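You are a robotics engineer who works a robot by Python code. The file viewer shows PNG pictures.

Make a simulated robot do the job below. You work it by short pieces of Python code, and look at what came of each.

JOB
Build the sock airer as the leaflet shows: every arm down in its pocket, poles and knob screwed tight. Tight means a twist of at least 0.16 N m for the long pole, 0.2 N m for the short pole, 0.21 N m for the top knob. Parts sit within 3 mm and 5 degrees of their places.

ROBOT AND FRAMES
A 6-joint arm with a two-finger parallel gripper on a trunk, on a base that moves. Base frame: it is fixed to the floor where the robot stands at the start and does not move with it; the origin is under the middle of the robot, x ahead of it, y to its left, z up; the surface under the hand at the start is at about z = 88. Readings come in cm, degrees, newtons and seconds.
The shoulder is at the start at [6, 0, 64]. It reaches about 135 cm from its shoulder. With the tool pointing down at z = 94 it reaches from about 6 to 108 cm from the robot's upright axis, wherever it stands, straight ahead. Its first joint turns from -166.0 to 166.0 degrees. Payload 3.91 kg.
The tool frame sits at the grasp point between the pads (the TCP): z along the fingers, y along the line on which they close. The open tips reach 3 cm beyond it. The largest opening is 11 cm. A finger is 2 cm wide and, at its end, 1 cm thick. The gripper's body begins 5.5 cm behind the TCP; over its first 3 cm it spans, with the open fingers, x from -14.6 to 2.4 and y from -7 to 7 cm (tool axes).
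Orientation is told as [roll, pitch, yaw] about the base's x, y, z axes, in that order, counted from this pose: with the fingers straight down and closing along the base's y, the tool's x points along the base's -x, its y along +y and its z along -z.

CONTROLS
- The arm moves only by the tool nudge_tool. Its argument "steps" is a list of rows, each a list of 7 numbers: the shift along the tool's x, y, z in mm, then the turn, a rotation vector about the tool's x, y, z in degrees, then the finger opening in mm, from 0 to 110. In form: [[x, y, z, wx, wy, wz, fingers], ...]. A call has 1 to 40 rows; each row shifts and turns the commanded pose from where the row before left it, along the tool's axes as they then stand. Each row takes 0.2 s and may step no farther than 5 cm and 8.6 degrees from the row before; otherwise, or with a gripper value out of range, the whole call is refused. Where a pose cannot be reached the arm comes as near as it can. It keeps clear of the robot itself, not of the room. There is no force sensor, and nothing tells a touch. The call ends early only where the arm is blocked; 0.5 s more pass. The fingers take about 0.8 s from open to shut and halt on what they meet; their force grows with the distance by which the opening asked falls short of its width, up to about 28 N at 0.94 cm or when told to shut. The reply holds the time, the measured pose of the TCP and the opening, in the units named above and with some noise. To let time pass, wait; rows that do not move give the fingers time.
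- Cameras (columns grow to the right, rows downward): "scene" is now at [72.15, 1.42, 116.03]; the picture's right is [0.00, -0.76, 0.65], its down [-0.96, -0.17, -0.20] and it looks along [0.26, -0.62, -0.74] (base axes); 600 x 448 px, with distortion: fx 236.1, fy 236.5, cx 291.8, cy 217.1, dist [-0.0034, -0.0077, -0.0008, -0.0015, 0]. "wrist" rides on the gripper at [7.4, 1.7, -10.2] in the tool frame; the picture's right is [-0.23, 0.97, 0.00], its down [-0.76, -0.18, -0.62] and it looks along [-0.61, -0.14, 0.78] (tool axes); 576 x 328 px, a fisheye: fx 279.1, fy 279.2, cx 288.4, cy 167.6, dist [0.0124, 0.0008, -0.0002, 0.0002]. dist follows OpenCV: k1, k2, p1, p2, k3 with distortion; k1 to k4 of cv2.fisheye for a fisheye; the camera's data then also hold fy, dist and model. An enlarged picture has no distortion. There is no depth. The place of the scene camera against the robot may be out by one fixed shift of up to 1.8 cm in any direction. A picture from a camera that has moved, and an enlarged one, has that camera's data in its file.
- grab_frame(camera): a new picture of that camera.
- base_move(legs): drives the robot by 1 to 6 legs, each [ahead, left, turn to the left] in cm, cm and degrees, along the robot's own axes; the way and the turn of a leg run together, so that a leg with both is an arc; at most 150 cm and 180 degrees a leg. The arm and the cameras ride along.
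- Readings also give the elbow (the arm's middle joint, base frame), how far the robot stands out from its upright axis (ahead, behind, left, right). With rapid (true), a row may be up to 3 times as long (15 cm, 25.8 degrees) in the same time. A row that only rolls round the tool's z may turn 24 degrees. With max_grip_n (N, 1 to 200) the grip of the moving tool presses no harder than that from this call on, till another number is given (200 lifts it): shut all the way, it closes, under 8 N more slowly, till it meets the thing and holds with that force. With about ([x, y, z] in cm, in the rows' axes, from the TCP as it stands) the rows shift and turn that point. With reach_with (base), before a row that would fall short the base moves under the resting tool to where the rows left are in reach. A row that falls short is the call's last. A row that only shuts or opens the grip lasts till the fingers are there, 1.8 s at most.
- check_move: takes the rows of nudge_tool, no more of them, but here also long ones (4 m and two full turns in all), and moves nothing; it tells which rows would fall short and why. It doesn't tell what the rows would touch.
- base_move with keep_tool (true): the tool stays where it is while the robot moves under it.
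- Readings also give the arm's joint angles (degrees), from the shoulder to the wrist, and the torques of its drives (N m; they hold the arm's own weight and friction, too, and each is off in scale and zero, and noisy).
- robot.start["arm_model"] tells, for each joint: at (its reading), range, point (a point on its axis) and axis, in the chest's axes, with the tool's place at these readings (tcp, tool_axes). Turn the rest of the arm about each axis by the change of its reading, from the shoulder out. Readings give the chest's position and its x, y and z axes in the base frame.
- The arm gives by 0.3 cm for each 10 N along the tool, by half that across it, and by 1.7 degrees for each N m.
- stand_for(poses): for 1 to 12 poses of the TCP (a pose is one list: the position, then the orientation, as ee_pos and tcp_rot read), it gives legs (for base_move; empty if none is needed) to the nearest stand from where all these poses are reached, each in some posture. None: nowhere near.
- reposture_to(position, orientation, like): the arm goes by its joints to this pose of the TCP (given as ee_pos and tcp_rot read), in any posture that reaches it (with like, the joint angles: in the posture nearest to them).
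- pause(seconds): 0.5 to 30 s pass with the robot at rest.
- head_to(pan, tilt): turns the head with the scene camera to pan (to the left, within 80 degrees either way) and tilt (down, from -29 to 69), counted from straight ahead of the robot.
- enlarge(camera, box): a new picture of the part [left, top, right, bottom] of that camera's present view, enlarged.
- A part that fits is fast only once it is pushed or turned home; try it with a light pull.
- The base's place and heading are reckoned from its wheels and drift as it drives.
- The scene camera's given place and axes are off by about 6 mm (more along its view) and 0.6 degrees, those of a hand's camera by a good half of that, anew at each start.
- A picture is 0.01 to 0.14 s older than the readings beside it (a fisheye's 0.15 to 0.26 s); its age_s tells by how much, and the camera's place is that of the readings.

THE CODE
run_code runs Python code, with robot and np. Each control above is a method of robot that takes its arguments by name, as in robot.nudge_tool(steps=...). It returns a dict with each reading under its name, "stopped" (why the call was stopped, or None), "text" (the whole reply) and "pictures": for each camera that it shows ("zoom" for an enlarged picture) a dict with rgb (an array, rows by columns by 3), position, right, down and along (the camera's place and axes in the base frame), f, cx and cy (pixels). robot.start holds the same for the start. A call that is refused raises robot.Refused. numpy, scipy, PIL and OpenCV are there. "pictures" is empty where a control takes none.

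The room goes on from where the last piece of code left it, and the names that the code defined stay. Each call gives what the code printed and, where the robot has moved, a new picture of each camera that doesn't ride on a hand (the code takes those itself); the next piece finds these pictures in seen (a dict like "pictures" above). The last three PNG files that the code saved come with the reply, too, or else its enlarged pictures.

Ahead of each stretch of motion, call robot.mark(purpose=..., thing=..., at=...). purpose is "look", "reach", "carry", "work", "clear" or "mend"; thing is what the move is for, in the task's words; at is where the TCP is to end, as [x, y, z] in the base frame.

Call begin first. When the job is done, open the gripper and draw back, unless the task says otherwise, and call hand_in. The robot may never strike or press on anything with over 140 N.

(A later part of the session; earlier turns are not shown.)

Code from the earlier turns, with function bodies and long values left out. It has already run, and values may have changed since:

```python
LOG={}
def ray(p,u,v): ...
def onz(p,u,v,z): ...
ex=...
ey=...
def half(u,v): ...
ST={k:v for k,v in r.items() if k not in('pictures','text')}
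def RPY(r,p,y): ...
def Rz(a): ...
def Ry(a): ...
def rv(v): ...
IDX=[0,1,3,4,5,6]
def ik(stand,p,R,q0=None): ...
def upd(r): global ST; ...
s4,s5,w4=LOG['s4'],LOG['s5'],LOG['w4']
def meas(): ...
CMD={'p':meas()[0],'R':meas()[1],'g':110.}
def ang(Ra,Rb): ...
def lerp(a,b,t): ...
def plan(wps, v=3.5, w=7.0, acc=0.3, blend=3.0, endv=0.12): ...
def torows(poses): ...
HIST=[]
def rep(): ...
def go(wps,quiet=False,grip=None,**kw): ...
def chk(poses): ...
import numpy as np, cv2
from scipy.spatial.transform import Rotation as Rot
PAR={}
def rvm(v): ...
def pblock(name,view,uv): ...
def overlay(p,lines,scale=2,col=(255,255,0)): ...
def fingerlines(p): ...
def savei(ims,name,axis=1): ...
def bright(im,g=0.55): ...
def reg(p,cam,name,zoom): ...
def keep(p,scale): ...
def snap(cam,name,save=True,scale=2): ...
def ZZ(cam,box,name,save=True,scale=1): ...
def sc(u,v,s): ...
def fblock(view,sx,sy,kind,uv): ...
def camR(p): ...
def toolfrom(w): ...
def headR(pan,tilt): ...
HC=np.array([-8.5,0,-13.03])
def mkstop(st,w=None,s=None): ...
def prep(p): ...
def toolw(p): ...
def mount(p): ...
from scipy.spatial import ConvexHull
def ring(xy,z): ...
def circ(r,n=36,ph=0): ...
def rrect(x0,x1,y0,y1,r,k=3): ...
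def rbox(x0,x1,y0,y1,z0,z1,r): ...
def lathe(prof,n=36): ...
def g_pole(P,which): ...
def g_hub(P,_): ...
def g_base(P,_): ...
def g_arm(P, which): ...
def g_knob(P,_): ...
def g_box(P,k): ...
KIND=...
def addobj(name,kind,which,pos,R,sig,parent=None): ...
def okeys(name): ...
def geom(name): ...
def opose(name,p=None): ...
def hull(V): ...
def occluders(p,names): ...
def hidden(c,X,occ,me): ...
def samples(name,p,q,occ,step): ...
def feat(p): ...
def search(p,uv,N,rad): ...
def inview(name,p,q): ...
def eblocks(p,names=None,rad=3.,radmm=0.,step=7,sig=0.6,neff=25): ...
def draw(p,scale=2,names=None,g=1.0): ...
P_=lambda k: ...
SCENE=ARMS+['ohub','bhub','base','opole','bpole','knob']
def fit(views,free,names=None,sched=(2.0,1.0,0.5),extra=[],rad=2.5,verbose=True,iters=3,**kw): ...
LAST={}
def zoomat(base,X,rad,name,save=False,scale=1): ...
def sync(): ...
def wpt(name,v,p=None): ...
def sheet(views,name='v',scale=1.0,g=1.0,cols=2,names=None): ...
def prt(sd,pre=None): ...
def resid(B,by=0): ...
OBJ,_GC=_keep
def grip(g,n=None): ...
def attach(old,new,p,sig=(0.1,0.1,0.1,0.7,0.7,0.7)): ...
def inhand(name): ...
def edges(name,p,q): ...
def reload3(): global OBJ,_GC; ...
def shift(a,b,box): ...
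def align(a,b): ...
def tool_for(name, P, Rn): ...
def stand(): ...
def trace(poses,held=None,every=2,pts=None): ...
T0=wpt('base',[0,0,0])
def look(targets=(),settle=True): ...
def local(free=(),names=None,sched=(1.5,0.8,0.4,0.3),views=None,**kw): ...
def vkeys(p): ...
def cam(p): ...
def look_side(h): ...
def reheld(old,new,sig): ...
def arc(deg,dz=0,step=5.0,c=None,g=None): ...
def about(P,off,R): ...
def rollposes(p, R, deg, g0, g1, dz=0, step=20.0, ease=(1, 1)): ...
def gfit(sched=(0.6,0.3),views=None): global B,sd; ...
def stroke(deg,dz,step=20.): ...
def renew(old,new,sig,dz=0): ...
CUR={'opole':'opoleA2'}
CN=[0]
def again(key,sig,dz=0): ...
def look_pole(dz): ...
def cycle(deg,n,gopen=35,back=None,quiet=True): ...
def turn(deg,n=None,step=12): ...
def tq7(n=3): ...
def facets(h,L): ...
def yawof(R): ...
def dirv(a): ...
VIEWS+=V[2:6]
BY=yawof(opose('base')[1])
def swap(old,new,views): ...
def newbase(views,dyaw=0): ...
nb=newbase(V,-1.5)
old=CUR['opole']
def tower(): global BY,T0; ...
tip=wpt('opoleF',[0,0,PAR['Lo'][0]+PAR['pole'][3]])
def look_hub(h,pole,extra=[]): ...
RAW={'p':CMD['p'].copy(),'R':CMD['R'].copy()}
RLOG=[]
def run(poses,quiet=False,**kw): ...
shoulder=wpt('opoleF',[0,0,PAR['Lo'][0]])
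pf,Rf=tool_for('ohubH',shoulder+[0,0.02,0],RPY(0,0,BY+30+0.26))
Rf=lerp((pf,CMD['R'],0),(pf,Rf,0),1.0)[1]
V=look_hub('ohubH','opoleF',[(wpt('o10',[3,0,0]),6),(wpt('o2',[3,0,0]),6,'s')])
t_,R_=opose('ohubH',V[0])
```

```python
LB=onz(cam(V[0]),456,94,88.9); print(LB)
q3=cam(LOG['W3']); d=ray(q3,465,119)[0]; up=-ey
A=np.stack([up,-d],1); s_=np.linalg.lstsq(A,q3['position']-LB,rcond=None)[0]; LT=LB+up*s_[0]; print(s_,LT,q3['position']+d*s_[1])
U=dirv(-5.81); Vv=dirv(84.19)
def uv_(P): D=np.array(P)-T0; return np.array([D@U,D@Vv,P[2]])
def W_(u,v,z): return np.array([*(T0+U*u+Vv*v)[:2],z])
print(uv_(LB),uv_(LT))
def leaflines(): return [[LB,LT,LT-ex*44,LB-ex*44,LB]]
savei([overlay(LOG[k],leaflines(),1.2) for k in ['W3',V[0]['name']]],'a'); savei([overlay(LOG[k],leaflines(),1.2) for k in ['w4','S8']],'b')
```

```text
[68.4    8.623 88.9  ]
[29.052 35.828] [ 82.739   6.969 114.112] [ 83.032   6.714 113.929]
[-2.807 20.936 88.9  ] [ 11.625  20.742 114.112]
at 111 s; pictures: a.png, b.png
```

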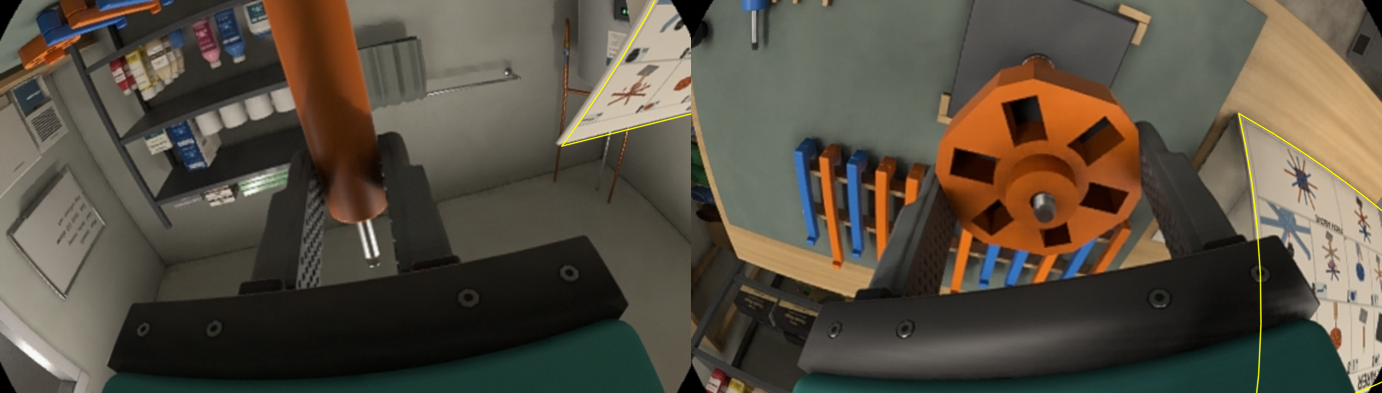

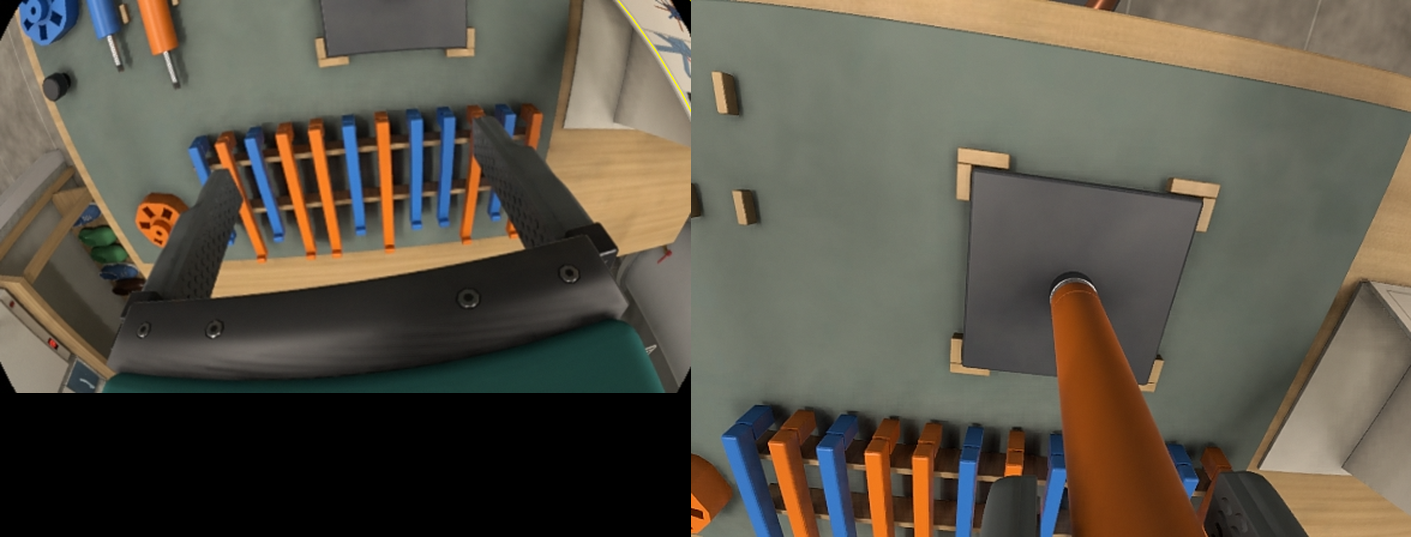

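```python
from scipy.spatial import cKDTree
c5=cam(s5)
for a,b in [((660,238),(660,249)),((660,50),(660,66))]: print('rail',uv_(onz(c5,*half(*a),91.13)),uv_(onz(c5,*half(*b),91.13)))
def surf(V,step=0.5):
    H=ConvexHull(V); out=[V[H.vertices]]
    for s in H.simplices:
        a,b,c=V[s]; n=int(max(np.linalg.norm(a-b),np.linalg.norm(b-c),np.linalg.norm(a-c))/step)+1
        if n<2: continue
        i,j=np.meshgrid(np.arange(n+1),np.arange(n+1)); k=i+j<=n; out.append(a+np.outer(i[k]/n,b-a)+np.outer(j[k]/n,c-a))
    P=np.concatenate(out); _,k=np.unique(np.round(P/step*1.5),axis=0,return_index=True); return P[k]
_CL={}
def cloud(kind,which):
    if (kind,which) not in _CL: _CL[kind,which]=np.concatenate([surf(rg.reshape(-1,3)) for rg,fl,_ in KIND[kind][0](PAR,which) if fl is not None])
    return _CL[kind,which]
def env(exclude=(),extra={}):
    E={}
    for n in SCENE:
        o=OBJ[n]
        if n in exclude or o['parent']=='tool': continue
        t,R=opose(n); E[n]=cloud(o['kind'],o['which'])@R.T+t
    a,b=np.meshgrid(np.linspace(0,1,45),np.linspace(0,25,36)); E['leaflet']=LB+a.reshape(-1,1)*(LT-LB)*1.01+b.reshape(-1,1)*Vv-0.3*Vv
    a,b=np.meshgrid(np.arange(-15.5,40,2.),np.arange(-44,40,2.)); E['table']=T0+a.reshape(-1,1)*U+b.reshape(-1,1)*Vv
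    E.update(extra); return E
def dbox(P,lo,hi):
    lo=np.array(lo,float); hi=np.array(hi,float); q=np.abs(P-(lo+hi)/2)-np.abs(hi-lo)/2
    return np.linalg.norm(np.maximum(q,0),axis=1)+np.minimum(q.max(1),0)
def dcap(P,a,b,r):
    a=np.array(a,float); d=np.array(b,float)-a; t=np.clip((P-a)@d/(d@d),0,1); return np.linalg.norm(P-a-t[:,None]*d,axis=1)-r
GEO=dict(fore=5.0,wrist=6.0)
def clear(poses,E,held=None,st=None,head=None,q0=None,show=True,skip=()):
    names=list(E); P=np.concatenate([E[n] for n in names]); lab=np.concatenate([[i]*len(E[n]) for i,n in enumerate(names)]); tree=cKDTree(P) if held else None
    q=np.array(ST['joint angles'],float) if q0 is None else (None if q0=='auto' else q0); best={}; H=headR(*(head or ST['head pan, tilt'])); mm=1e9; emax=0
    for i,(p,R,g) in enumerate(poses):
        q,e,m,pts=ik(st or stand(),p,R,q); L=(P-p)@R; g=max(g,11.7 if held else 0)/20; emax=max(emax,e)
        if m<mm: mm=m; qm=q.copy()
        A=L.copy(); A[:,1]=np.abs(A[:,1])
        D={'finger':np.minimum(dbox(A,(-1,g,0.5),(1,g+1.1,3)),dbox(A,(-1,g,-5.5),(1,g+1.9,0.7))),'palm':dbox(L,(-2.4,-max(6.2,g+1.6),-8.5),(2.4,max(6.2,g+1.6),-5.5)),'body':dbox(L,(-3.5,-6,-14),(3.5,6,-8.5)),
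           'cam':dbox(L,(3,-1.3,-13.5),(10.1,4.7,-8.3)),'head':np.minimum(dbox(L,(-11.8,-3.5,-16.5),(-3,3.5,-9.5)),dbox((L-HC)@H,(-3.2,-4.2,-2),(3.2,2,8.8))),
           'wrist':np.minimum(dcap(L,(0,0,-17.5),(0,0,-20.5),4.8),dcap(L,(0,0,-20.4),(0,0,-20.6),GEO['wrist'])),'fore':dcap(P,pts[4],pts[5],GEO['fore']),'upper':dcap(P,pts[1],pts[3],7)}
        for k,d in D.items():
            j=d.argmin()
            if k not in best or d[j]<best[k][0]: best[k]=(round(float(d[j]),1),names[lab[j]],i)
        if held:
            kind,which,t,Rr=held if isinstance(held,tuple) else (OBJ[held]['kind'],OBJ[held]['which'],*opose(held))
            d,j=tree.query((cloud(kind,which)@Rr.T+t)@R.T+p); k=d.argmin()
            if i not in skip and ('held' not in best or d[k]<best['held'][0]): best['held']=(round(float(d[k]),1),names[lab[j[k]]],i)
    if show: print('n',len(poses),'joint margin %.1f'%mm,qm[IDX].round(0),'ikerr %.2f'%emax,{k:v for k,v in best.items() if v[0]<6})
    return best,mm,q
RP=(PAR['hub'][6]+PAR['hub'][7])/2; print('peg radius',RP)
zh=shoulder[2]+PAR['hub'][2]
for a in [24.2,84.2,144.2,-155.8,-95.8,-35.8]:
    p=np.array([*(T0+dirv(a)*(RP+4.4))[:2],zh+2.7+2]); ps=[(CMD['p']+[0,0,8],CMD['R'],0)]+[(p,RPY(0,0,24+(a-24)*f),0) for f in(0.33,0.66,1)]+[(p-[0,0,2],RPY(0,0,a),0)]
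    print(a,ik(stand(),p,RPY(0,0,a))[0].round(1),end=' '); chk(ps)
```

```text
rail [16.15  -7.295 91.13 ] [15.729 -7.36  91.13 ]
rail [22.587 -6.312 91.13 ] [22.086 -6.387 91.13 ]
peg radius 2.7659306133730004
24.2 [-17.1  -3.6   0.   89.7   0.1  94.1  -6.5] every row is in reach
84.2 [-23.6  -7.4   0.   93.4   0.1  94.2 -60. ] every row is in reach
144.2 [ -23.6  -14.2    0.    99.4    0.1   95.1 -120. ] every row is in reach
-155.8 [-14.9 -17.1   0.  101.7   0.1  95.8 171.3] every row is in reach
-95.8 [ -7.9 -12.6   0.   98.    0.   94.8 104.3] every row is in reach
-35.8 [-10.   -6.    0.   92.1   0.   94.2  46.4] every row is in reach
at 111 s; pictures: scene
```

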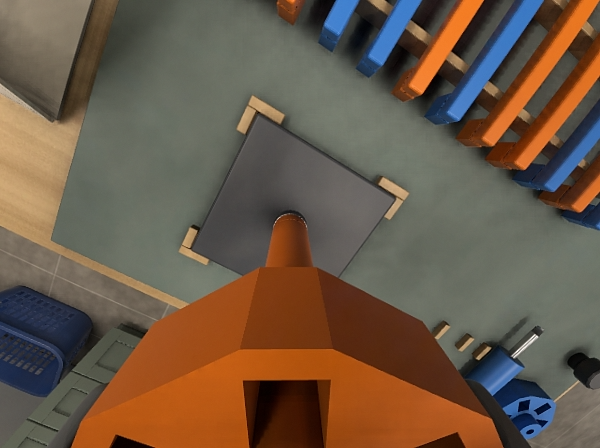

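```python
def setdown(old,new,sig,parent=None,p=None):
    t,R=opose(old,p or LAST['w']); o=OBJ[old]
    if parent: a,A=opose(parent); t,R=A.T@(t-a),A.T@R
    addobj(new,o['kind'],o['which'],t,R,sig,parent); SCENE[SCENE.index(old)]=new
t_,R_=opose('ohubH',LAST['w'])
addobj('ohubT','hub','',[t_[0],t_[1],t_[2]],Rz(yawof(R_)),[0.06,0.06,0.03,0.4,0.4,2]); SCENE[SCENE.index('ohubH')]='ohubT'; CUR['ohub']='ohubT'
GX=4.4; GZ=2.7
def graspof(n,gx=GX,lean=0,gz=GZ):
    t,R=opose(n); Rg=RPY(0,lean,yawof(R)); G=t+R@np.array([gx,0,0.58]); return G-Rg@np.array([0,0,gz-0.58]),Rg
pg,Rg=graspof('o2'); print(pg)
robot.mark(purpose='clear',thing='orange hub',at=list(map(float,CMD['p']+dirv(24)*6.5+[0,0,1.5])))
run([(CMD['p']+[0,0,0.3],CMD['R'],0),(CMD['p']+[0,0,0.3],CMD['R'],0)][:1],quiet=True); grip(96)
ps=plan([(CMD['p']+dirv(24)*7.5+[0,0,1.5],None,96),(pg+[0,0,11],Rg,30),(pg+[0,0,2.4],Rg,20,2.5)],blend=4)
b,m,q=clear(ps,env())
if min(v[0] for v in b.values())>0.5:
    robot.mark(purpose='reach',thing='orange arm',at=list(map(float,pg)))
    run(ps)
    def look_arm(n): return look([(wpt(n,[[0,0,0],[6,0,1]]),3.0,'w'),(wpt(n,[[6,0,1],[12,0,1]]),2.5,'s')])
    V=look_arm('o2'); local(); sheet(V,'a',1.0)
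    tp,tR,_=toolw(V[0]); print('raw err',tp-RAW['p'],np.degrees(Rot.from_matrix(tR@RAW['R'].T).as_rotvec()))
```

```text
[87.606 -6.725 93.858]
t 111.8 p [ 69.1  -12.68 107.71] rpy [0.4, -0.2, 24.4] gap 9.64 | meas-cmd [-0.059 -0.237 -0.137] [0.261 0.252 0.2  ] | q [-16.3, -11.4, 0.0, 100.5, 0.4, 90.6, -7.7] tq [0.53, -14.12, -0.34, -20.82, 0.06, -0.37, 0.15]
n 13 joint margin 24.0 [-17.  -6.  95.   0.  91.  -6.] ikerr 0.00 {'finger': (0.8, 'ohubT', 1), 'palm': (4.7, 'opoleF', 0), 'cam': (5.8, 'ohubT', 12)}
t 114.9 p [87.53 -6.73 96.2 ] rpy [0.0, 0.1, -5.6] gap 2.1 | meas-cmd [-0.076 -0.005 -0.058] [0.01  0.1   0.168] | q [-16.7, 7.2, 0.0, 93.0, 0.1, 79.6, 22.7] tq [1.07, -33.55, -0.23, -20.66, -0.03, -0.4, 0.17]
local: n 2224 med 0.69 | tool [87.597 -6.614 96.221] [ 0.18  -0.103 -5.41 ] | -cmd [-0.009  0.111 -0.037] [ 0.169 -0.12   0.358] | corr [ 0.074  0.059 -0.03   0.122 -0.175  0.131] sd [0.003 0.002 0.002 0.016 0.025 0.014] hd [ 0.021 18.143]
raw err [-0.009  0.111 -0.037] [ 0.169 -0.12   0.358]
at 115 s; pictures: scene, a.png
```

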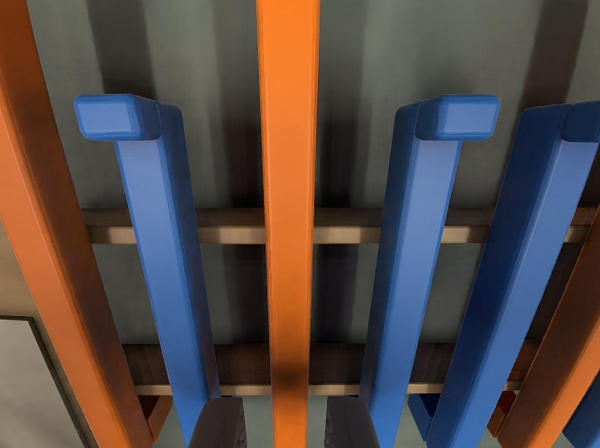

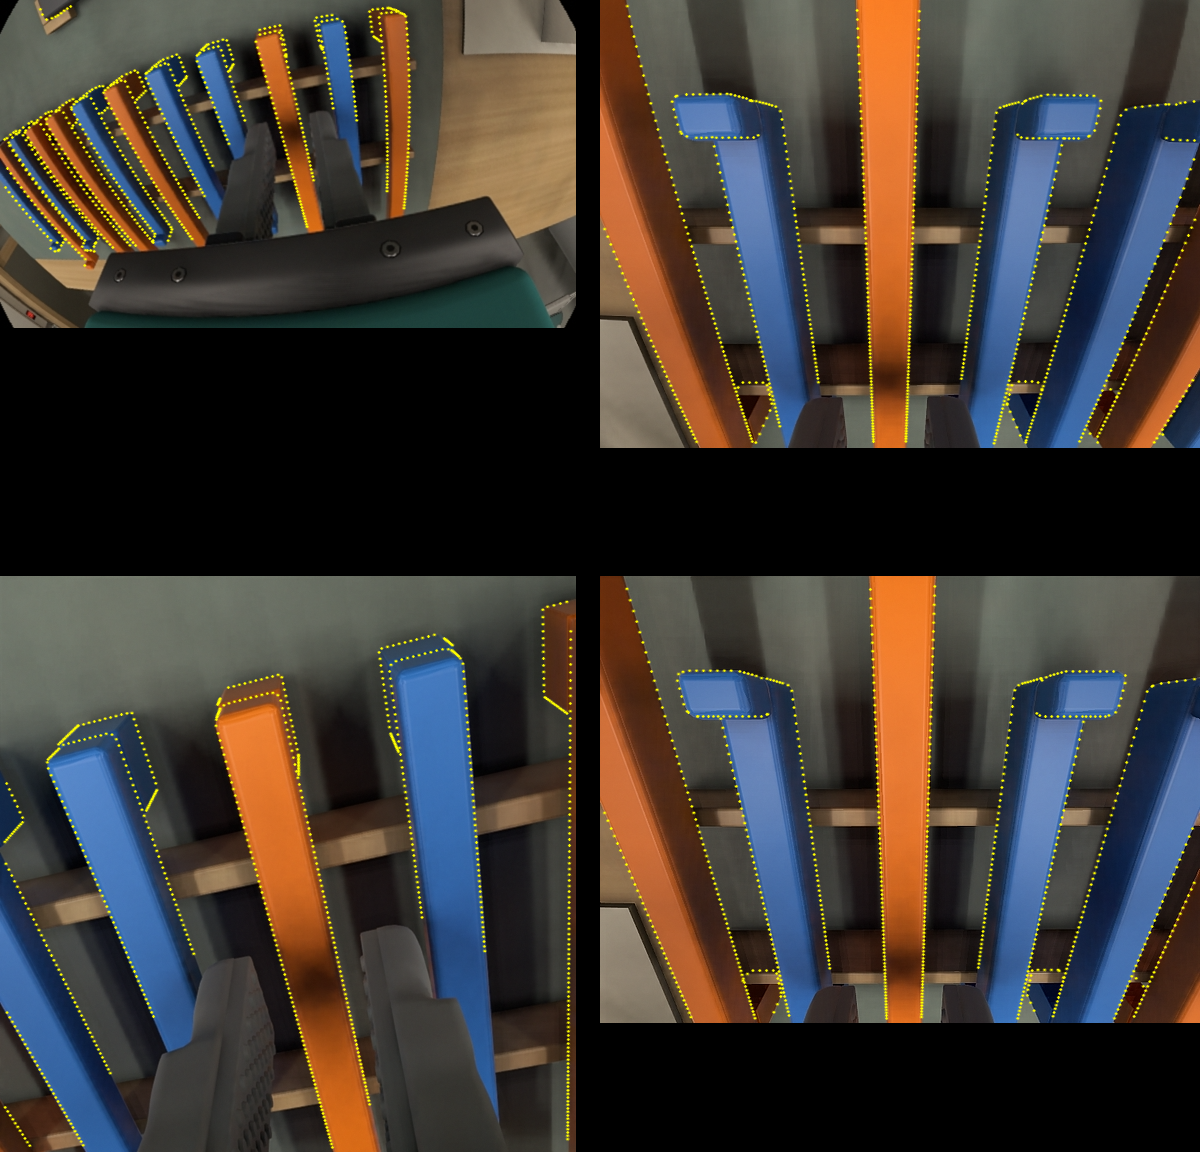

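```python
VIEWS+=V[2:]
go([(pg+[0,-0.04,0],Rg,20,1.5)],quiet=True); grip(0)
def takearm(n,gx=GX,lean=0,gz=GZ):
    pg,Rg=graspof(n,gx,lean,gz); t,R=opose(n)
    addobj(n+'H','arm',OBJ[n]['which'],Rg.T@(t-pg),Rg.T@R,[0.15,0.04,0.15,0.3,1.0,0.3],'tool'); SCENE[SCENE.index(n)]=n+'H'; return n+'H'
def pocket(hub,a):
    t,R=opose(hub); k=np.round((a-yawof(R))/60); Rp=R@Rz(60*k); return t+Rp@np.array([RP,0,PAR['hub'][2]]),Rp
def pose_for(h,P,Rp):
    t,R=opose(h); A=Rp@R.T; return P-A@t,A
PH=PAR['arm'][6]
def carry_wps(h,hub,a,hov=0.35,over=1.6,lift=4.5,side=0):
    P,Rp=pocket(hub,a); t,R=opose(h); P0=CMD['p']+CMD['R']@t; y0=yawof(CMD['R']@R)
    b0=np.degrees(np.arctan2(*(P0-T0)[1::-1])); r0=np.linalg.norm((P0-T0)[:2]); zt=P[2]+PH+hov
    wps=[(CMD['p']+[0,0,lift]+Vv*side,None,0)]
    big=abs(a-y0)>70
    seq=[(0.12,0.35,0.75),(0.35,0.68,1.0),(0.6,0.88,1.0),(0.82,0.97,1.0)] if big else [(0.35,0.3,0.7),(0.75,0.62,1.0)]
    for f,fr,fz in seq:
        Pp=T0+dirv(b0+(a-b0)*f)*(r0+(RP-r0)*fr); Pp[2]=P0[2]+(zt+over-P0[2])*fz
        wps.append((*pose_for(h,Pp,Rz(y0+(a-y0)*f)),0))
    wps.append((*pose_for(h,P+[0,0,PH+hov+over*0.6],Rp),0)); wps.append((*pose_for(h,P+[0,0,PH+hov],Rp),0,0.7))
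    return wps
h=takearm('o2')
ps=plan(carry_wps(h,'ohubT',144.2),w=8,blend=3); b,m,q=clear(ps,env(),h,skip=(0,1,len(ps)-1,len(ps)-2,len(ps)-3)); trace(ps,h,every=3); chk(ps)
```

```text
t 116.9 p [87.67 -6.76 93.85] rpy [0.0, 0.1, -5.6] gap 1.09 | meas-cmd [ 0.064  0.005 -0.008] [0.01  0.1   0.168] | q [-16.7, 7.5, 0.0, 95.1, 0.1, 77.2, 22.6] tq [0.59, -33.6, 0.1, -19.57, -0.18, -0.34, 0.11]
n 26 joint margin 18.8 [-25. -11.  95.   0.  96. -90.] ikerr 0.00 {'finger': (0.9, 'b3', 0), 'palm': (4.8, 'leaflet', 5), 'body': (5.3, 'leaflet', 5), 'cam': (5.2, 'ohubT', 2), 'head': (1.9, 'leaflet', 8), 'fore': (5.3, 'opoleF', 0), 'held': (0.6, 'leaflet', 10)}
0 [87.6 -6.8 94.8] [-16.   8.  94.   0.  78.  23.] m37 wrist [ 88.  -7. 115.] elb [ 35. -23. 122.] held [83.2 -6.3 92.1]
3 [ 85.3  -5.9 102.5] [-18.   6.  89.   0.  86.  16.] m29 wrist [ 85.  -6. 123.] elb [ 33. -23. 123.] held [80.9 -6.1 99.8]
6 [ 80.1  -4.3 109.5] [-21.   2.  86.   0.  92.  -0.] m23 wrist [ 80.  -4. 130.] elb [ 29. -24. 123.] held [ 76.   -5.9 106.8]
9 [ 75.3  -3.2 112.7] [-23.  -2.  86.   0.  95. -21.] m20 wrist [ 75.  -3. 133.] elb [ 26. -25. 123.] held [ 72.2  -6.3 110. ]
12 [ 71.5  -3.5 113. ] [-25.  -5.  89.   0.  96. -43.] m19 wrist [ 71.  -4. 134.] elb [ 23. -27. 123.] held [ 69.9  -7.6 110.3]
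15 [ 68.2  -4.3 113. ] [-25.  -8.  92.   0.  96. -66.] m19 wrist [ 68.  -4. 134.] elb [ 20. -28. 123.] held [ 68.3  -8.7 110.3]
18 [ 65.6  -5.9 113. ] [-25. -11.  95.   0.  96. -90.] m19 wrist [ 66.  -6. 134.] elb [ 17. -29. 123.] held [ 67.5  -9.8 110.3]
21 [ 63.9  -7.7 112.6] [ -24.  -13.   97.    0.   96. -112.] m19 wrist [ 64.  -8. 133.] elb [ 15. -30. 123.] held [ 67.1 -10.7 109.9]
24 [ 63.3  -8.4 111.9] [ -23.  -14.   99.    0.   95. -120.] m20 wrist [ 63.  -8. 132.] elb [ 14. -30. 123.] held [ 66.8 -10.9 109.2]
25 [ 63.3  -8.4 111.4] [ -23.  -14.   99.    0.   95. -120.] m20 wrist [ 63.  -8. 132.] elb [ 14. -30. 123.] held [ 66.8 -10.9 108.7]
every row is in reach
at 117 s; pictures: scene
```

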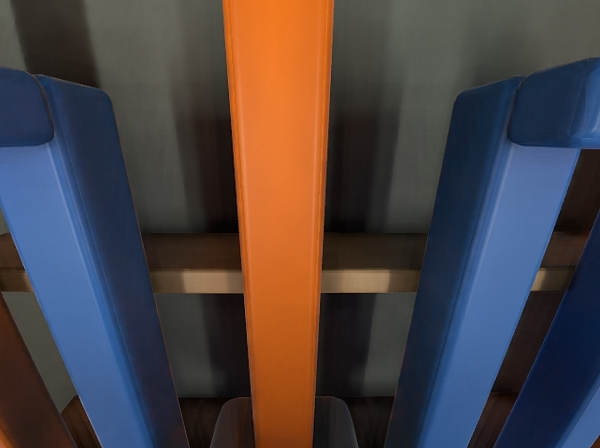

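```python
def carry_wps(h,hub,a,hov=0.35,over=3.0,lift=4.5,side=0):
    P,Rp=pocket(hub,a); t,R=opose(h); P0=CMD['p']+CMD['R']@t; y0=yawof(CMD['R']@R); zt=P[2]+PH+hov
    wps=[(CMD['p']+[0,0,lift]+Vv*side,None,0)]
    big=abs(a-y0)>70
    seq=[(0.04,0.3,0.7),(0.2,0.72,1.0),(0.55,0.97,1.0),(0.85,1.0,0.96)] if big else [(0.3,0.25,0.7),(0.75,0.65,0.97)]
    for f,fr,fz in seq:
        Pp=P0+(P-P0)*fr; Pp[2]=P0[2]+(zt+over-P0[2])*fz
        wps.append((*pose_for(h,Pp,Rz(y0+(a-y0)*f)),0))
    wps.append((*pose_for(h,P+[0,0,PH+hov+1.2],Rp),0)); wps.append((*pose_for(h,P+[0,0,PH+hov],Rp),0,0.6))
    return wps
ps=plan(carry_wps(h,'ohubT',144.2),w=8,blend=3); n=len(ps); b,m,q=clear(ps,env(),h,skip=(0,1,n-1,n-2,n-3))
def hover_look(h,hub,a,g=1.0,show=True):
    P,Rp=pocket(hub,a); t,R=opose(hub)
    V=look([(t+[0,0,2.4],4.4,'w'),(P+[0,0,1.0],2.0,'w'),(P+[0,0,0.3],3.2,'s'),(wpt(CUR['base'],[0,0,1]),7.5)])
    return V
def relerr(h,hub,a):
    P,Rp=pocket(hub,a); t,R=opose(h,LAST['w']); Pb=t-R[:,2]*PH
    e=Rp.T@(Pb-P); r=np.degrees(Rot.from_matrix(Rp.T@R).as_rotvec()); print('peg foot rel pocket [rad,tan,z]',e,'rot',r); return e,r
def rawerr():
    tp,tR,_=toolw(LAST['w']); print('raw err',tp-RAW['p'],np.degrees(Rot.from_matrix(tR@RAW['R'].T).as_rotvec()))
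if b['held'][0]>1.2:
    robot.mark(purpose='carry',thing='orange arm',at=list(map(float,ps[-1][0])))
    run(ps); V=hover_look(h,'ohubT',144.2); local(['o'+h,'oohubT']); relerr(h,'ohubT',144.2); rawerr(); print(resid(LAST['B'])); sheet(V[:6],'a',0.85,cols=3)
```

```text
n 28 joint margin 17.6 [-23.  -8.  91.   0.  97. -50.] ikerr 0.00 {'finger': (0.9, 'b3', 0), 'cam': (5.2, 'ohubT', 2), 'head': (5.3, 'b3', 0), 'fore': (5.3, 'opoleF', 0), 'held': (0.7, 'ohubT', 24)}
at 117 s; pictures: none, as the robot has not moved
```

```python
b,m,q=clear(ps,env(),h,skip=(0,1,2)+tuple(range(n-6,n)))
if b['held'][0]>1.0:
    robot.mark(purpose='carry',thing='orange arm',at=list(map(float,ps[-1][0])))
    run(ps); V=hover_look(h,'ohubT',144.2); local(['o'+h,'oohubT']); relerr(h,'ohubT',144.2); rawerr(); print(resid(LAST['B'])); sheet(V[:6],'a',0.85,cols=3)
```

```text
n 28 joint margin 17.6 [-23.  -8.  91.   0.  97. -50.] ikerr 0.00 {'finger': (0.9, 'b3', 0), 'cam': (5.2, 'ohubT', 2), 'head': (5.3, 'b3', 0), 'fore': (5.3, 'opoleF', 0), 'held': (1.2, 'ohubT', 21)}
t 123.0 p [ 63.13  -8.58 111.48] rpy [-0.2, -0.4, 144.4] gap 1.09 | meas-cmd [-0.128 -0.213  0.057] [0.397 0.208 0.199] | q [-23.7, -14.8, 0.0, 99.5, 0.3, 95.2, -120.3] tq [1.34, -9.22, -0.28, -20.5, 0.02, -0.17, 0.1]
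local: n 2336 med 0.25 | tool [ 63.159  -8.469 111.447] [ -0.194  -0.385 144.467] | -cmd [-0.099 -0.102  0.024] [0.382 0.199 0.267] | corr [ 0.079  0.04  -0.039  0.04  -0.03   0.018] sd [0.014 0.01  0.016 0.032 0.041 0.016] hd [ 0.114 18.057]
   oo2H [4.409 0.041 2.67  0.217 0.324 0.243] sd [0.002 0.002 0.01  0.089 0.071 0.031]
   oohubT [ 69.067 -12.535 104.563   0.115  -0.013   0.132] sd [0.011 0.008 0.012 0.08  0.091 0.048]
peg foot rel pocket [rad,tan,z] [0.018 0.146 0.375] rot [-0.309 -0.005 -0.109]
raw err [-0.099 -0.102  0.024] [0.382 0.199 0.266]
{'W23': 0.84, 'S23': 0.38, 'W23_0': 0.13, 'W23_1': 0.46, 'S23_2': 0.29, 'W23_3': 0.17, 'S23_3': 0.2}
at 123 s; pictures: scene, a.png
```

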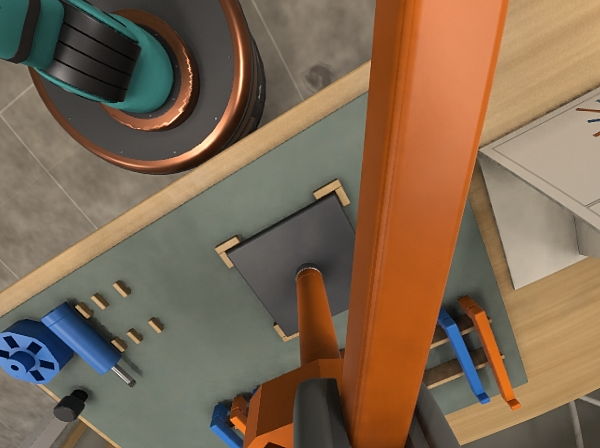

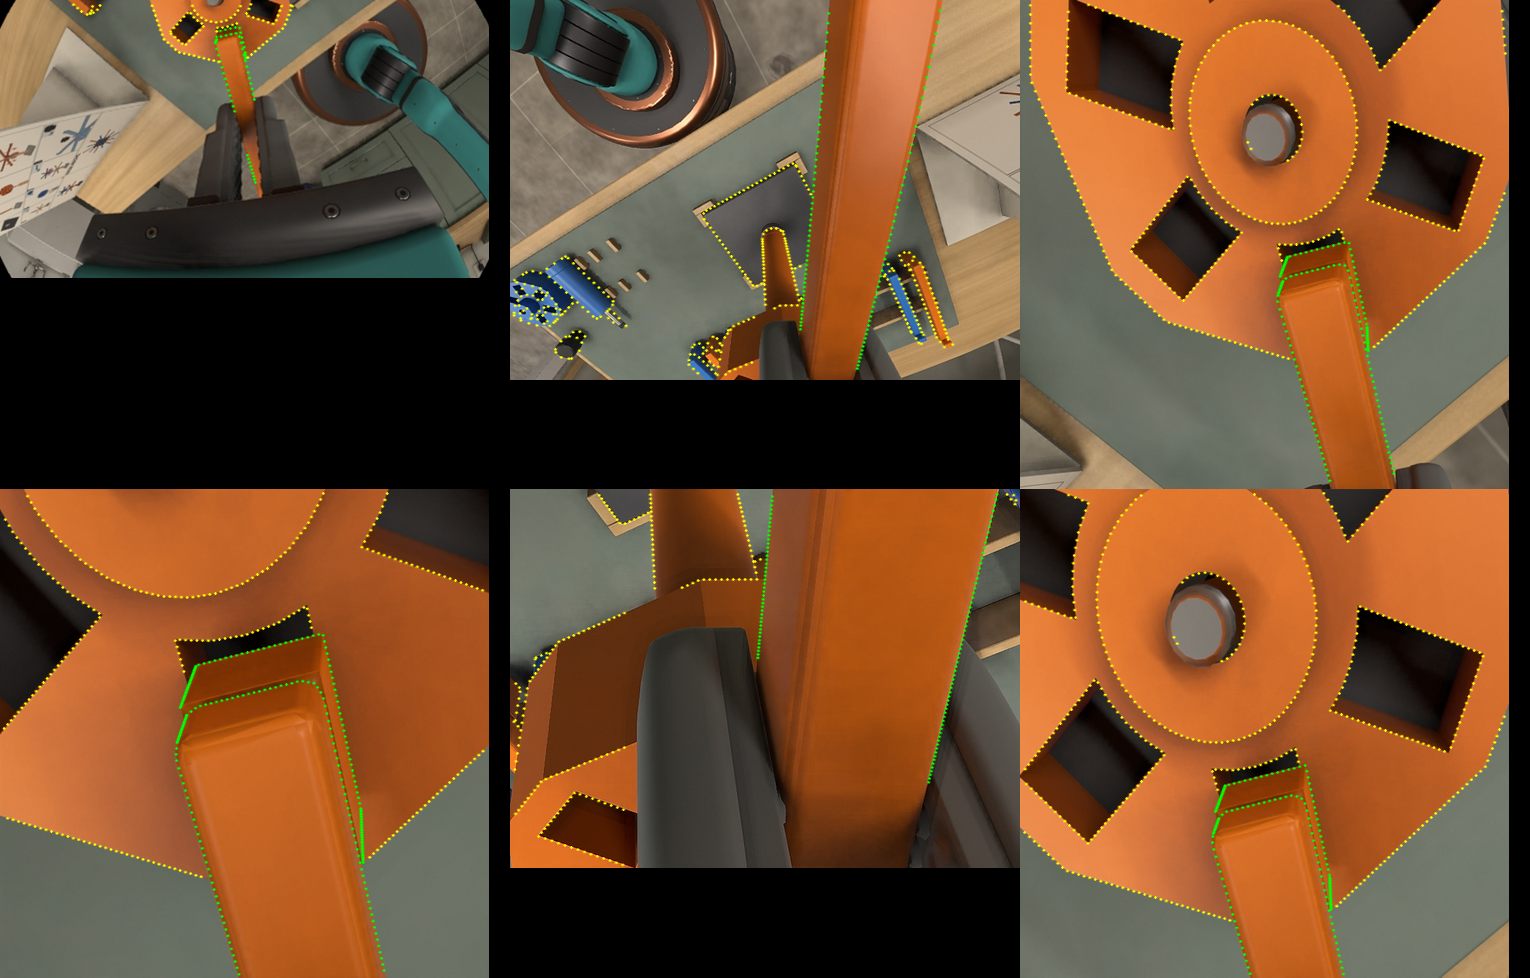

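```python
VIEWS+=[V[i] for i in (1,2,3,4)]
def nudge(d,rows=2,dr=None,g=None):
    p0,R0_,g0=CMD['p'].copy(),CMD['R'].copy(),CMD['g']; d=np.array(d,float); out=[]
    for f in (np.arange(1,rows+1)/rows):
        out.append((p0+d*f,R0_ if dr is None else rv(np.array(dr)*f)@R0_,g0 if g is None else g))
    return run(out,quiet=True)
e,r=relerr(h,'ohubT',144.2); P,Rp=pocket('ohubT',144.2)
d=Rp@np.array([-e[0]*0.8,-e[1]*0.8,0.13-e[2]]); print(Rp.T@d,d)
nudge(d,3)
V=hover_look(h,'ohubT',144.2); local(); relerr(h,'ohubT',144.2); rawerr(); rep()
```

```text
peg foot rel pocket [rad,tan,z] [0.018 0.146 0.375] rot [-0.309 -0.005 -0.109]
[-0.014 -0.117 -0.245] [ 0.08   0.087 -0.245]
local: n 2351 med 0.43 | tool [ 63.3    -8.46  111.209] [ -0.159  -0.325 144.46 ] | -cmd [-0.038 -0.181  0.03 ] [0.32  0.171 0.259] | corr [ 0.052 -0.011 -0.029 -0.041 -0.017  0.044] sd [0.002 0.002 0.005 0.017 0.02  0.015] hd [ 0.099 17.996]
peg foot rel pocket [rad,tan,z] [-0.097  0.061  0.141] rot [-0.275  0.055 -0.116]
raw err [-0.038 -0.181  0.03 ] [0.32  0.17  0.259]
t 124.9 p [ 63.22  -8.45 111.26] rpy [-0.2, -0.4, 144.4] gap 1.09 | meas-cmd [-0.118 -0.171  0.081] [0.397 0.208 0.199] | q [-23.6, -14.7, 0.0, 99.7, 0.3, 94.9, -120.3] tq [0.21, -10.74, 0.07, -19.94, 0.02, -0.24, 0.18]
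at 125 s; pictures: scene, 367_zoom.png, 368_zoom.png, 369_zoom.png
```

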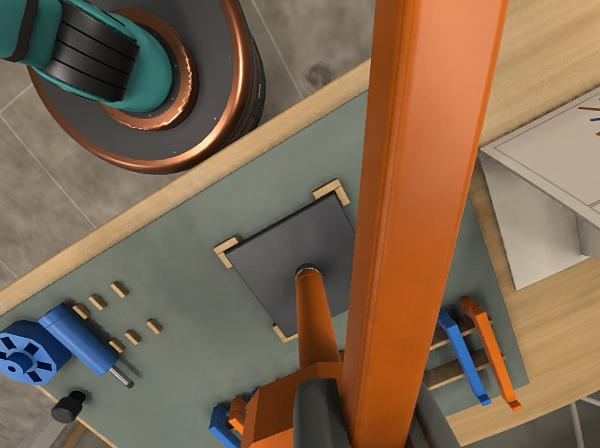

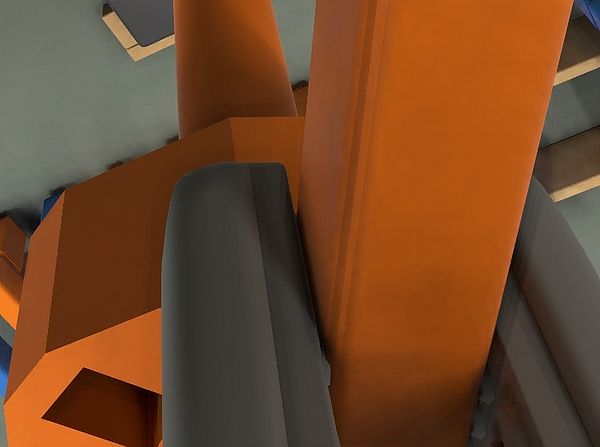

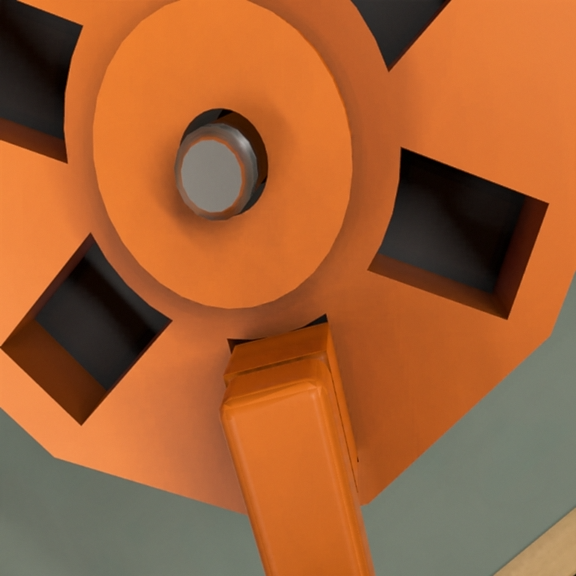

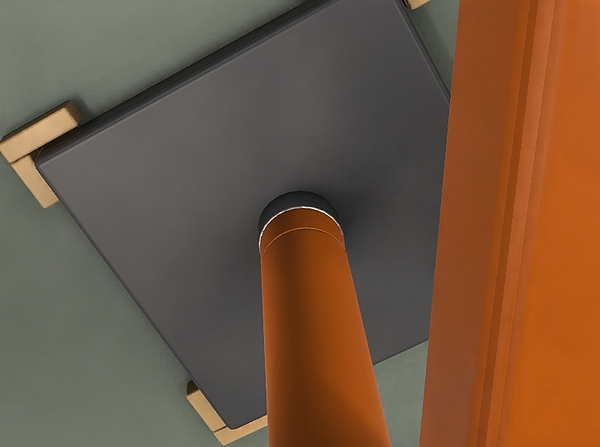

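```python
def jerr():
    tp,tR,_=toolw(LAST['w']); qa=ik(stand(),tp,tR,ST['joint angles'])[0]; qc=ik(stand(),RAW['p'],RAW['R'],ST['joint angles'])[0]
    print('q true',qa[IDX].round(2),'true-cmd',(qa-qc)[IDX].round(2),'read-true',(np.array(ST['joint angles'])-qa)[IDX].round(2))
jerr()
e,r=relerr(h,'ohubT',144.2)
d=Rp@np.array([-e[0],-e[1],-0.03]); print(d)
nudge(d,2)
V=hover_look(h,'ohubT',144.2); local(); relerr(h,'ohubT',144.2); rawerr(); jerr(); sheet([V[3]],'a')
```

```text
q true [ -23.19  -14.27   99.74    0.46   94.83 -120.63] true-cmd [ 0.36 -0.09  0.04  0.36  0.08 -0.59] read-true [-0.41 -0.43 -0.04 -0.16  0.07  0.33]
peg foot rel pocket [rad,tan,z] [-0.097  0.061  0.141] rot [-0.275  0.055 -0.116]
[-0.043  0.106 -0.03 ]
local: n 2404 med 0.25 | tool [ 63.304  -8.353 111.193] [ -0.177  -0.366 144.463] | -cmd [ 0.009 -0.18   0.044] [0.358 0.194 0.262] | corr [ 0.022  0.102 -0.028 -0.027 -0.034  0.036] sd [0.002 0.002 0.005 0.018 0.02  0.016] hd [ 0.1   18.047]
peg foot rel pocket [rad,tan,z] [-0.035 -0.03   0.121] rot [-0.293  0.014 -0.114]
raw err [ 0.009 -0.18   0.044] [0.358 0.193 0.262]
q true [ -23.29  -14.23   99.72    0.51   94.81 -120.53] true-cmd [ 0.41 -0.04 -0.01  0.41  0.09 -0.63] read-true [-0.41 -0.47 -0.02 -0.21  0.09  0.33]
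at 126 s; pictures: scene, a.png
```

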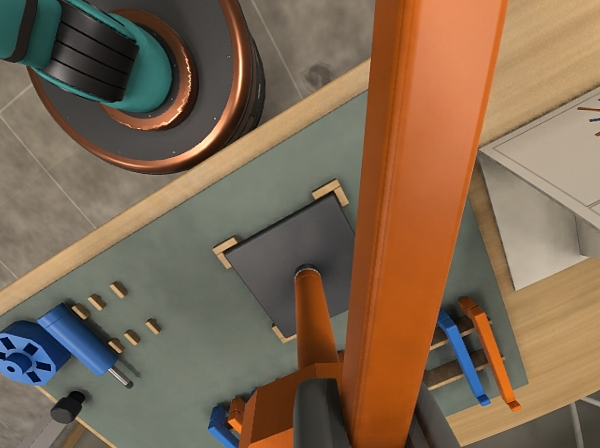

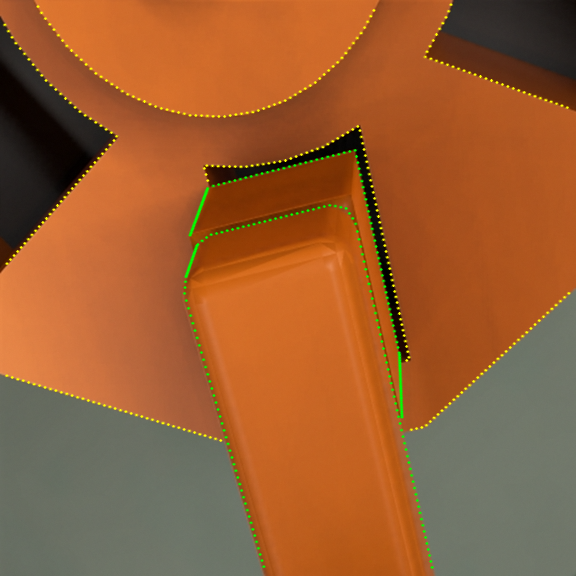

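```python
robot.mark(purpose='work',thing='orange arm',at=list(map(float,CMD['p']-[0,0,1.8])))
nudge(Rp@np.array([0.025,0.022,-0.42]),3)
V=hover_look(h,'ohubT',144.2); local(['o'+h,'oohubT']); relerr(h,'ohubT',144.2); rawerr(); jerr(); rep(); sheet([V[3]],'a')
```

```text
local: n 2311 med 0.25 | tool [ 63.231  -8.325 110.855] [ -0.224  -0.406 144.453] | -cmd [-0.031 -0.149  0.126] [0.42  0.199 0.252] | corr [-0.018  0.007 -0.019  0.06  -0.027  0.01 ] sd [0.011 0.008 0.014 0.028 0.032 0.015] hd [ 0.125 18.07 ]
   oo2H [4.404 0.032 2.681 0.192 0.232 0.124] sd [0.003 0.002 0.011 0.114 0.082 0.034]
   oohubT [ 69.061 -12.528 104.575   0.134   0.006   0.129] sd [0.009 0.008 0.011 0.091 0.092 0.047]
peg foot rel pocket [rad,tan,z] [ 0.045 -0.018 -0.243] rot [-0.311 -0.092 -0.002]
raw err [-0.031 -0.149  0.126] [0.419 0.199 0.252]
q true [ -23.34  -14.34  100.17    0.57   94.46 -120.47] true-cmd [ 0.38 -0.06 -0.08  0.46  0.16 -0.59] read-true [-0.46 -0.46  0.03 -0.27  0.04  0.27]
t 127.3 p [ 63.28  -8.33 110.88] rpy [-0.2, -0.4, 144.4] gap 1.09 | meas-cmd [ 0.018 -0.154  0.151] [0.397 0.208 0.199] | q [-23.8, -14.8, 0.0, 100.2, 0.3, 94.5, -120.2] tq [0.76, -9.42, -0.21, -20.86, 0.11, -0.22, 0.12]
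at 127 s; pictures: scene, a.png
```

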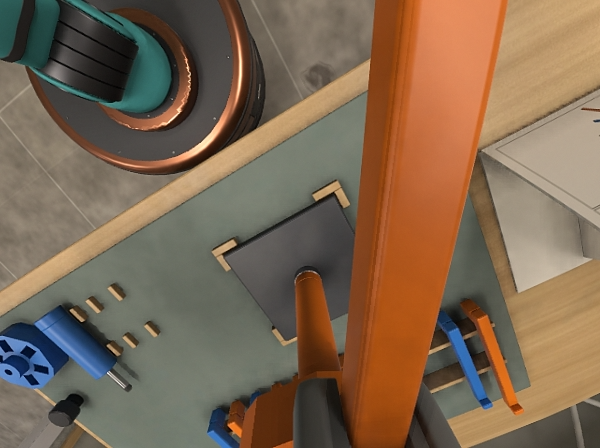

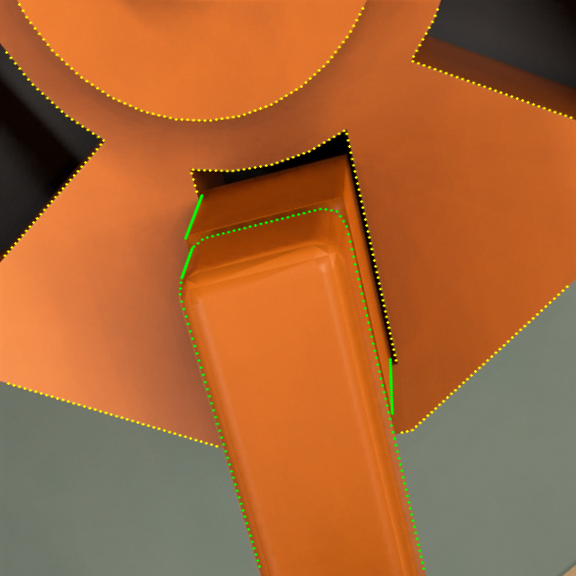

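```python
go([(CMD['p']+[0,0,-1.25]+Rp@np.array([-0.02,0.01,0]),None,0,0.6),(CMD['p']+[0,0,-1.36-0.22]+Rp@np.array([-0.02,0.01,0]),None,0,0.2)],blend=0.05)
reheld(h,h+'2',[0.1,0.04,0.1,0.3,2,0.3]); h=h+'2'; again('ohub',[0.06,0.06,0.03,1,1,2])
V=hover_look(h,CUR['ohub'],144.2); local(['o'+h,'o'+CUR['ohub']]); relerr(h,CUR['ohub'],144.2); rawerr(); rep(); sheet([V[2],V[3],V[4]],'a',0.9,cols=3)
```

```text
t 128.5 p [ 63.27  -8.39 109.48] rpy [-0.2, -0.1, 144.4] gap 1.09 | meas-cmd [-0.002 -0.194  0.331] [ 0.221 -0.036  0.2  ] | q [-24.0, -15.0, 0.0, 101.9, 0.1, 93.0, -120.0] tq [0.33, -7.0, -0.14, -17.99, 0.16, -0.5, 0.1]
local: n 2415 med 0.23 | tool [ 63.241  -8.313 109.398] [ -0.144  -0.013 144.409] | -cmd [-0.031 -0.117  0.249] [ 0.125 -0.074  0.208] | corr [ 0.007  0.024 -0.005 -0.028 -0.016 -0.006] sd [0.008 0.005 0.011 0.027 0.028 0.012] hd [ 0.074 18.044]
   oo2H2 [ 4.411  0.041  2.661 -0.7    0.203  0.136] sd [0.004 0.003 0.014 0.191 0.092 0.037]
   oohub_6 [ 69.11  -12.539 104.614  -1.251  -1.911   0.137] sd [0.008 0.006 0.009 0.092 0.099 0.047]
peg foot rel pocket [rad,tan,z] [ 0.023  0.019 -1.578] rot [ 0.57  -1.776 -0.311]
raw err [-0.031 -0.117  0.249] [ 0.125 -0.074  0.208]
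t 129.0 p [ 63.28  -8.38 109.47] rpy [-0.2, -0.1, 144.4] gap 1.09 | meas-cmd [ 0.008 -0.184  0.321] [ 0.221 -0.036  0.2  ] | q [-24.0, -15.0, 0.0, 101.9, 0.0, 92.9, -120.0] tq [0.89, -7.1, 0.11, -18.05, 0.08, -0.24, 0.14]
at 129 s; pictures: scene, a.png
```

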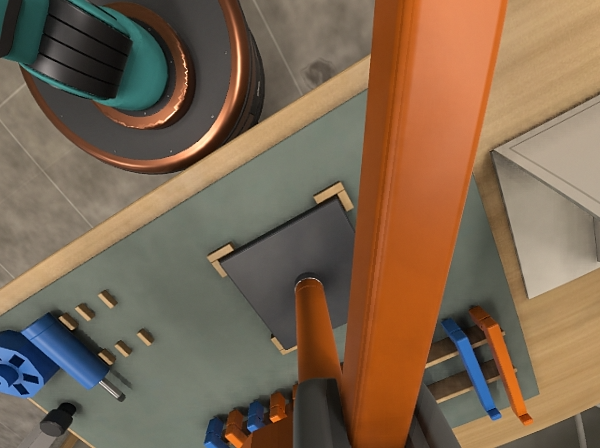

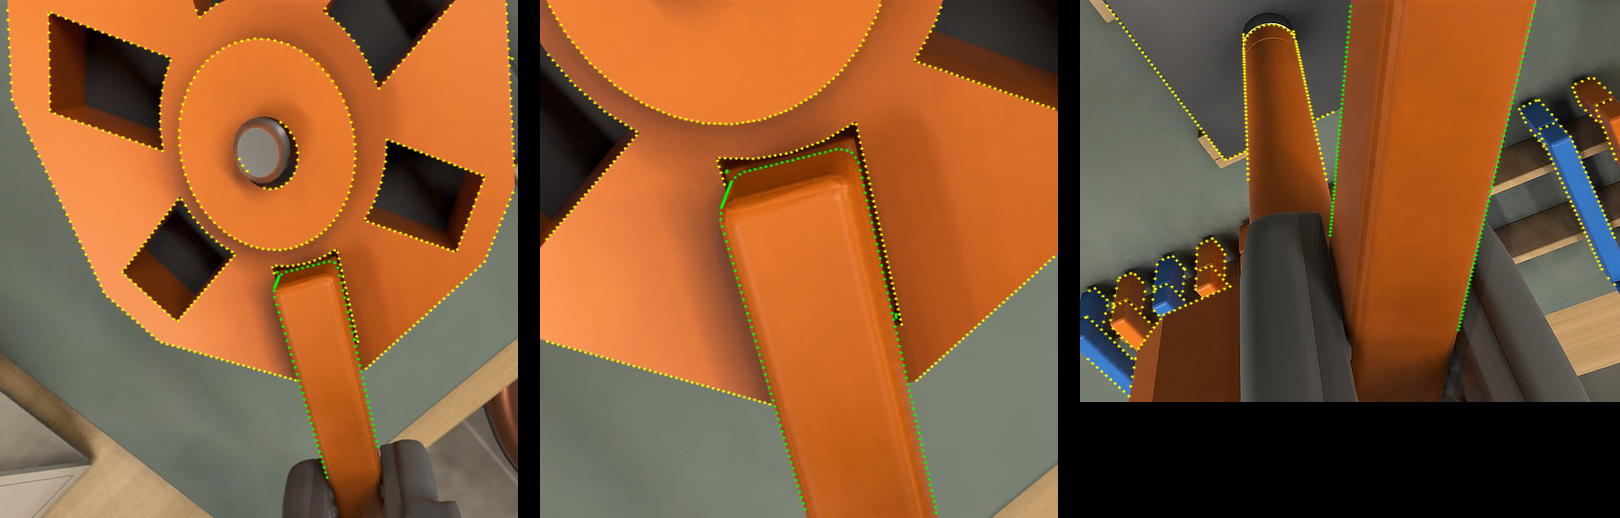

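```python
robot.mark(purpose='clear',thing='orange arm',at=list(map(float,CMD['p']+[0,0,3])))
run([(CMD['p']+[0,0,0.2],CMD['R'],0),(CMD['p']+[0,0,0.22],CMD['R'],16),(CMD['p']+[0,0,0.8],CMD['R'],26),(CMD['p']+[0,0,2.0],CMD['R'],26),(CMD['p']+[0,0,2.6],CMD['R'],26)])
hub=again('ohub',[0.06,0.06,0.05,1,1,2])
def seat(h,new,hub,a,droop=2.0):
    t,R=opose(hub); k=np.round((a-yawof(R))/60)*60
    addobj(new,'arm',OBJ[h]['which'],Rz(k)@np.array([RP,0,PAR['hub'][2]+0.03]),Rz(k)@Ry(droop),[0.06,0.06,0.1,2,2,1.5],hub); SCENE[SCENE.index(h)]=new; return new
n1=seat(h,'oP3',hub,144.2)
V=look([(wpt(hub,[0,0,2.4]),4.4,'w'),(wpt(n1,[[0,0,0],[8,0,1]]),1.5,'w'),(wpt(n1,[[4,0,0],[16,0,1]]),1.5,'s'),(wpt(CUR['base'],[0,0,1]),7.5,'s')])
local(['o'+n1,'o'+hub],sched=(3,2,1,0.5,0.3))
def armstate(n):
    t,R=opose(n); P,Rp=pocket(OBJ[n]['parent'],yawof(R)); print(n,'rel pocket',Rp.T@(t-P),np.degrees(Rot.from_matrix(Rp.T@R).as_rotvec()),'world droop %.1f yaw %.1f'%(-np.degrees(np.arcsin(R[2,0])),yawof(R)))
armstate(n1); sheet(V[:5],'a',0.85,cols=3)
```

```text
t 130.6 p [ 63.03  -8.3  111.85] rpy [-0.1, 0.0, 144.4] gap 2.62 | meas-cmd [-0.242 -0.104  0.101] [ 0.082 -0.059  0.2  ] | q [-24.1, -14.8, 0.0, 99.1, -0.1, 95.6, -119.9] tq [1.04, -9.71, -0.03, -20.47, -0.04, -0.07, 0.17]
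local: n 1982 med 0.25 | tool [ 63.058  -8.299 111.86 ] [  0.008   0.036 144.422] | -cmd [-0.214 -0.103  0.112] [-0.027 -0.025  0.222] | corr [-0.013  0.009 -0.03  -0.017  0.01   0.037] sd [0.016 0.011 0.017 0.033 0.047 0.017] hd [ 0.075 18.077]
   ooP3 [-1.292  2.242  2.45  -3.026 -1.181 -0.15 ] sd [0.005 0.011 0.041 0.291 0.406 0.079]
   oohub_7 [ 69.093 -12.515 104.62   -0.308  -0.208   0.15 ] sd [0.013 0.01  0.014 0.137 0.149 0.059]
oP3 rel pocket [-0.178 -0.002  0.248] [ 0.492  5.211 -0.142] world droop 7.8 yaw 144.5
at 131 s; pictures: scene, a.png
```

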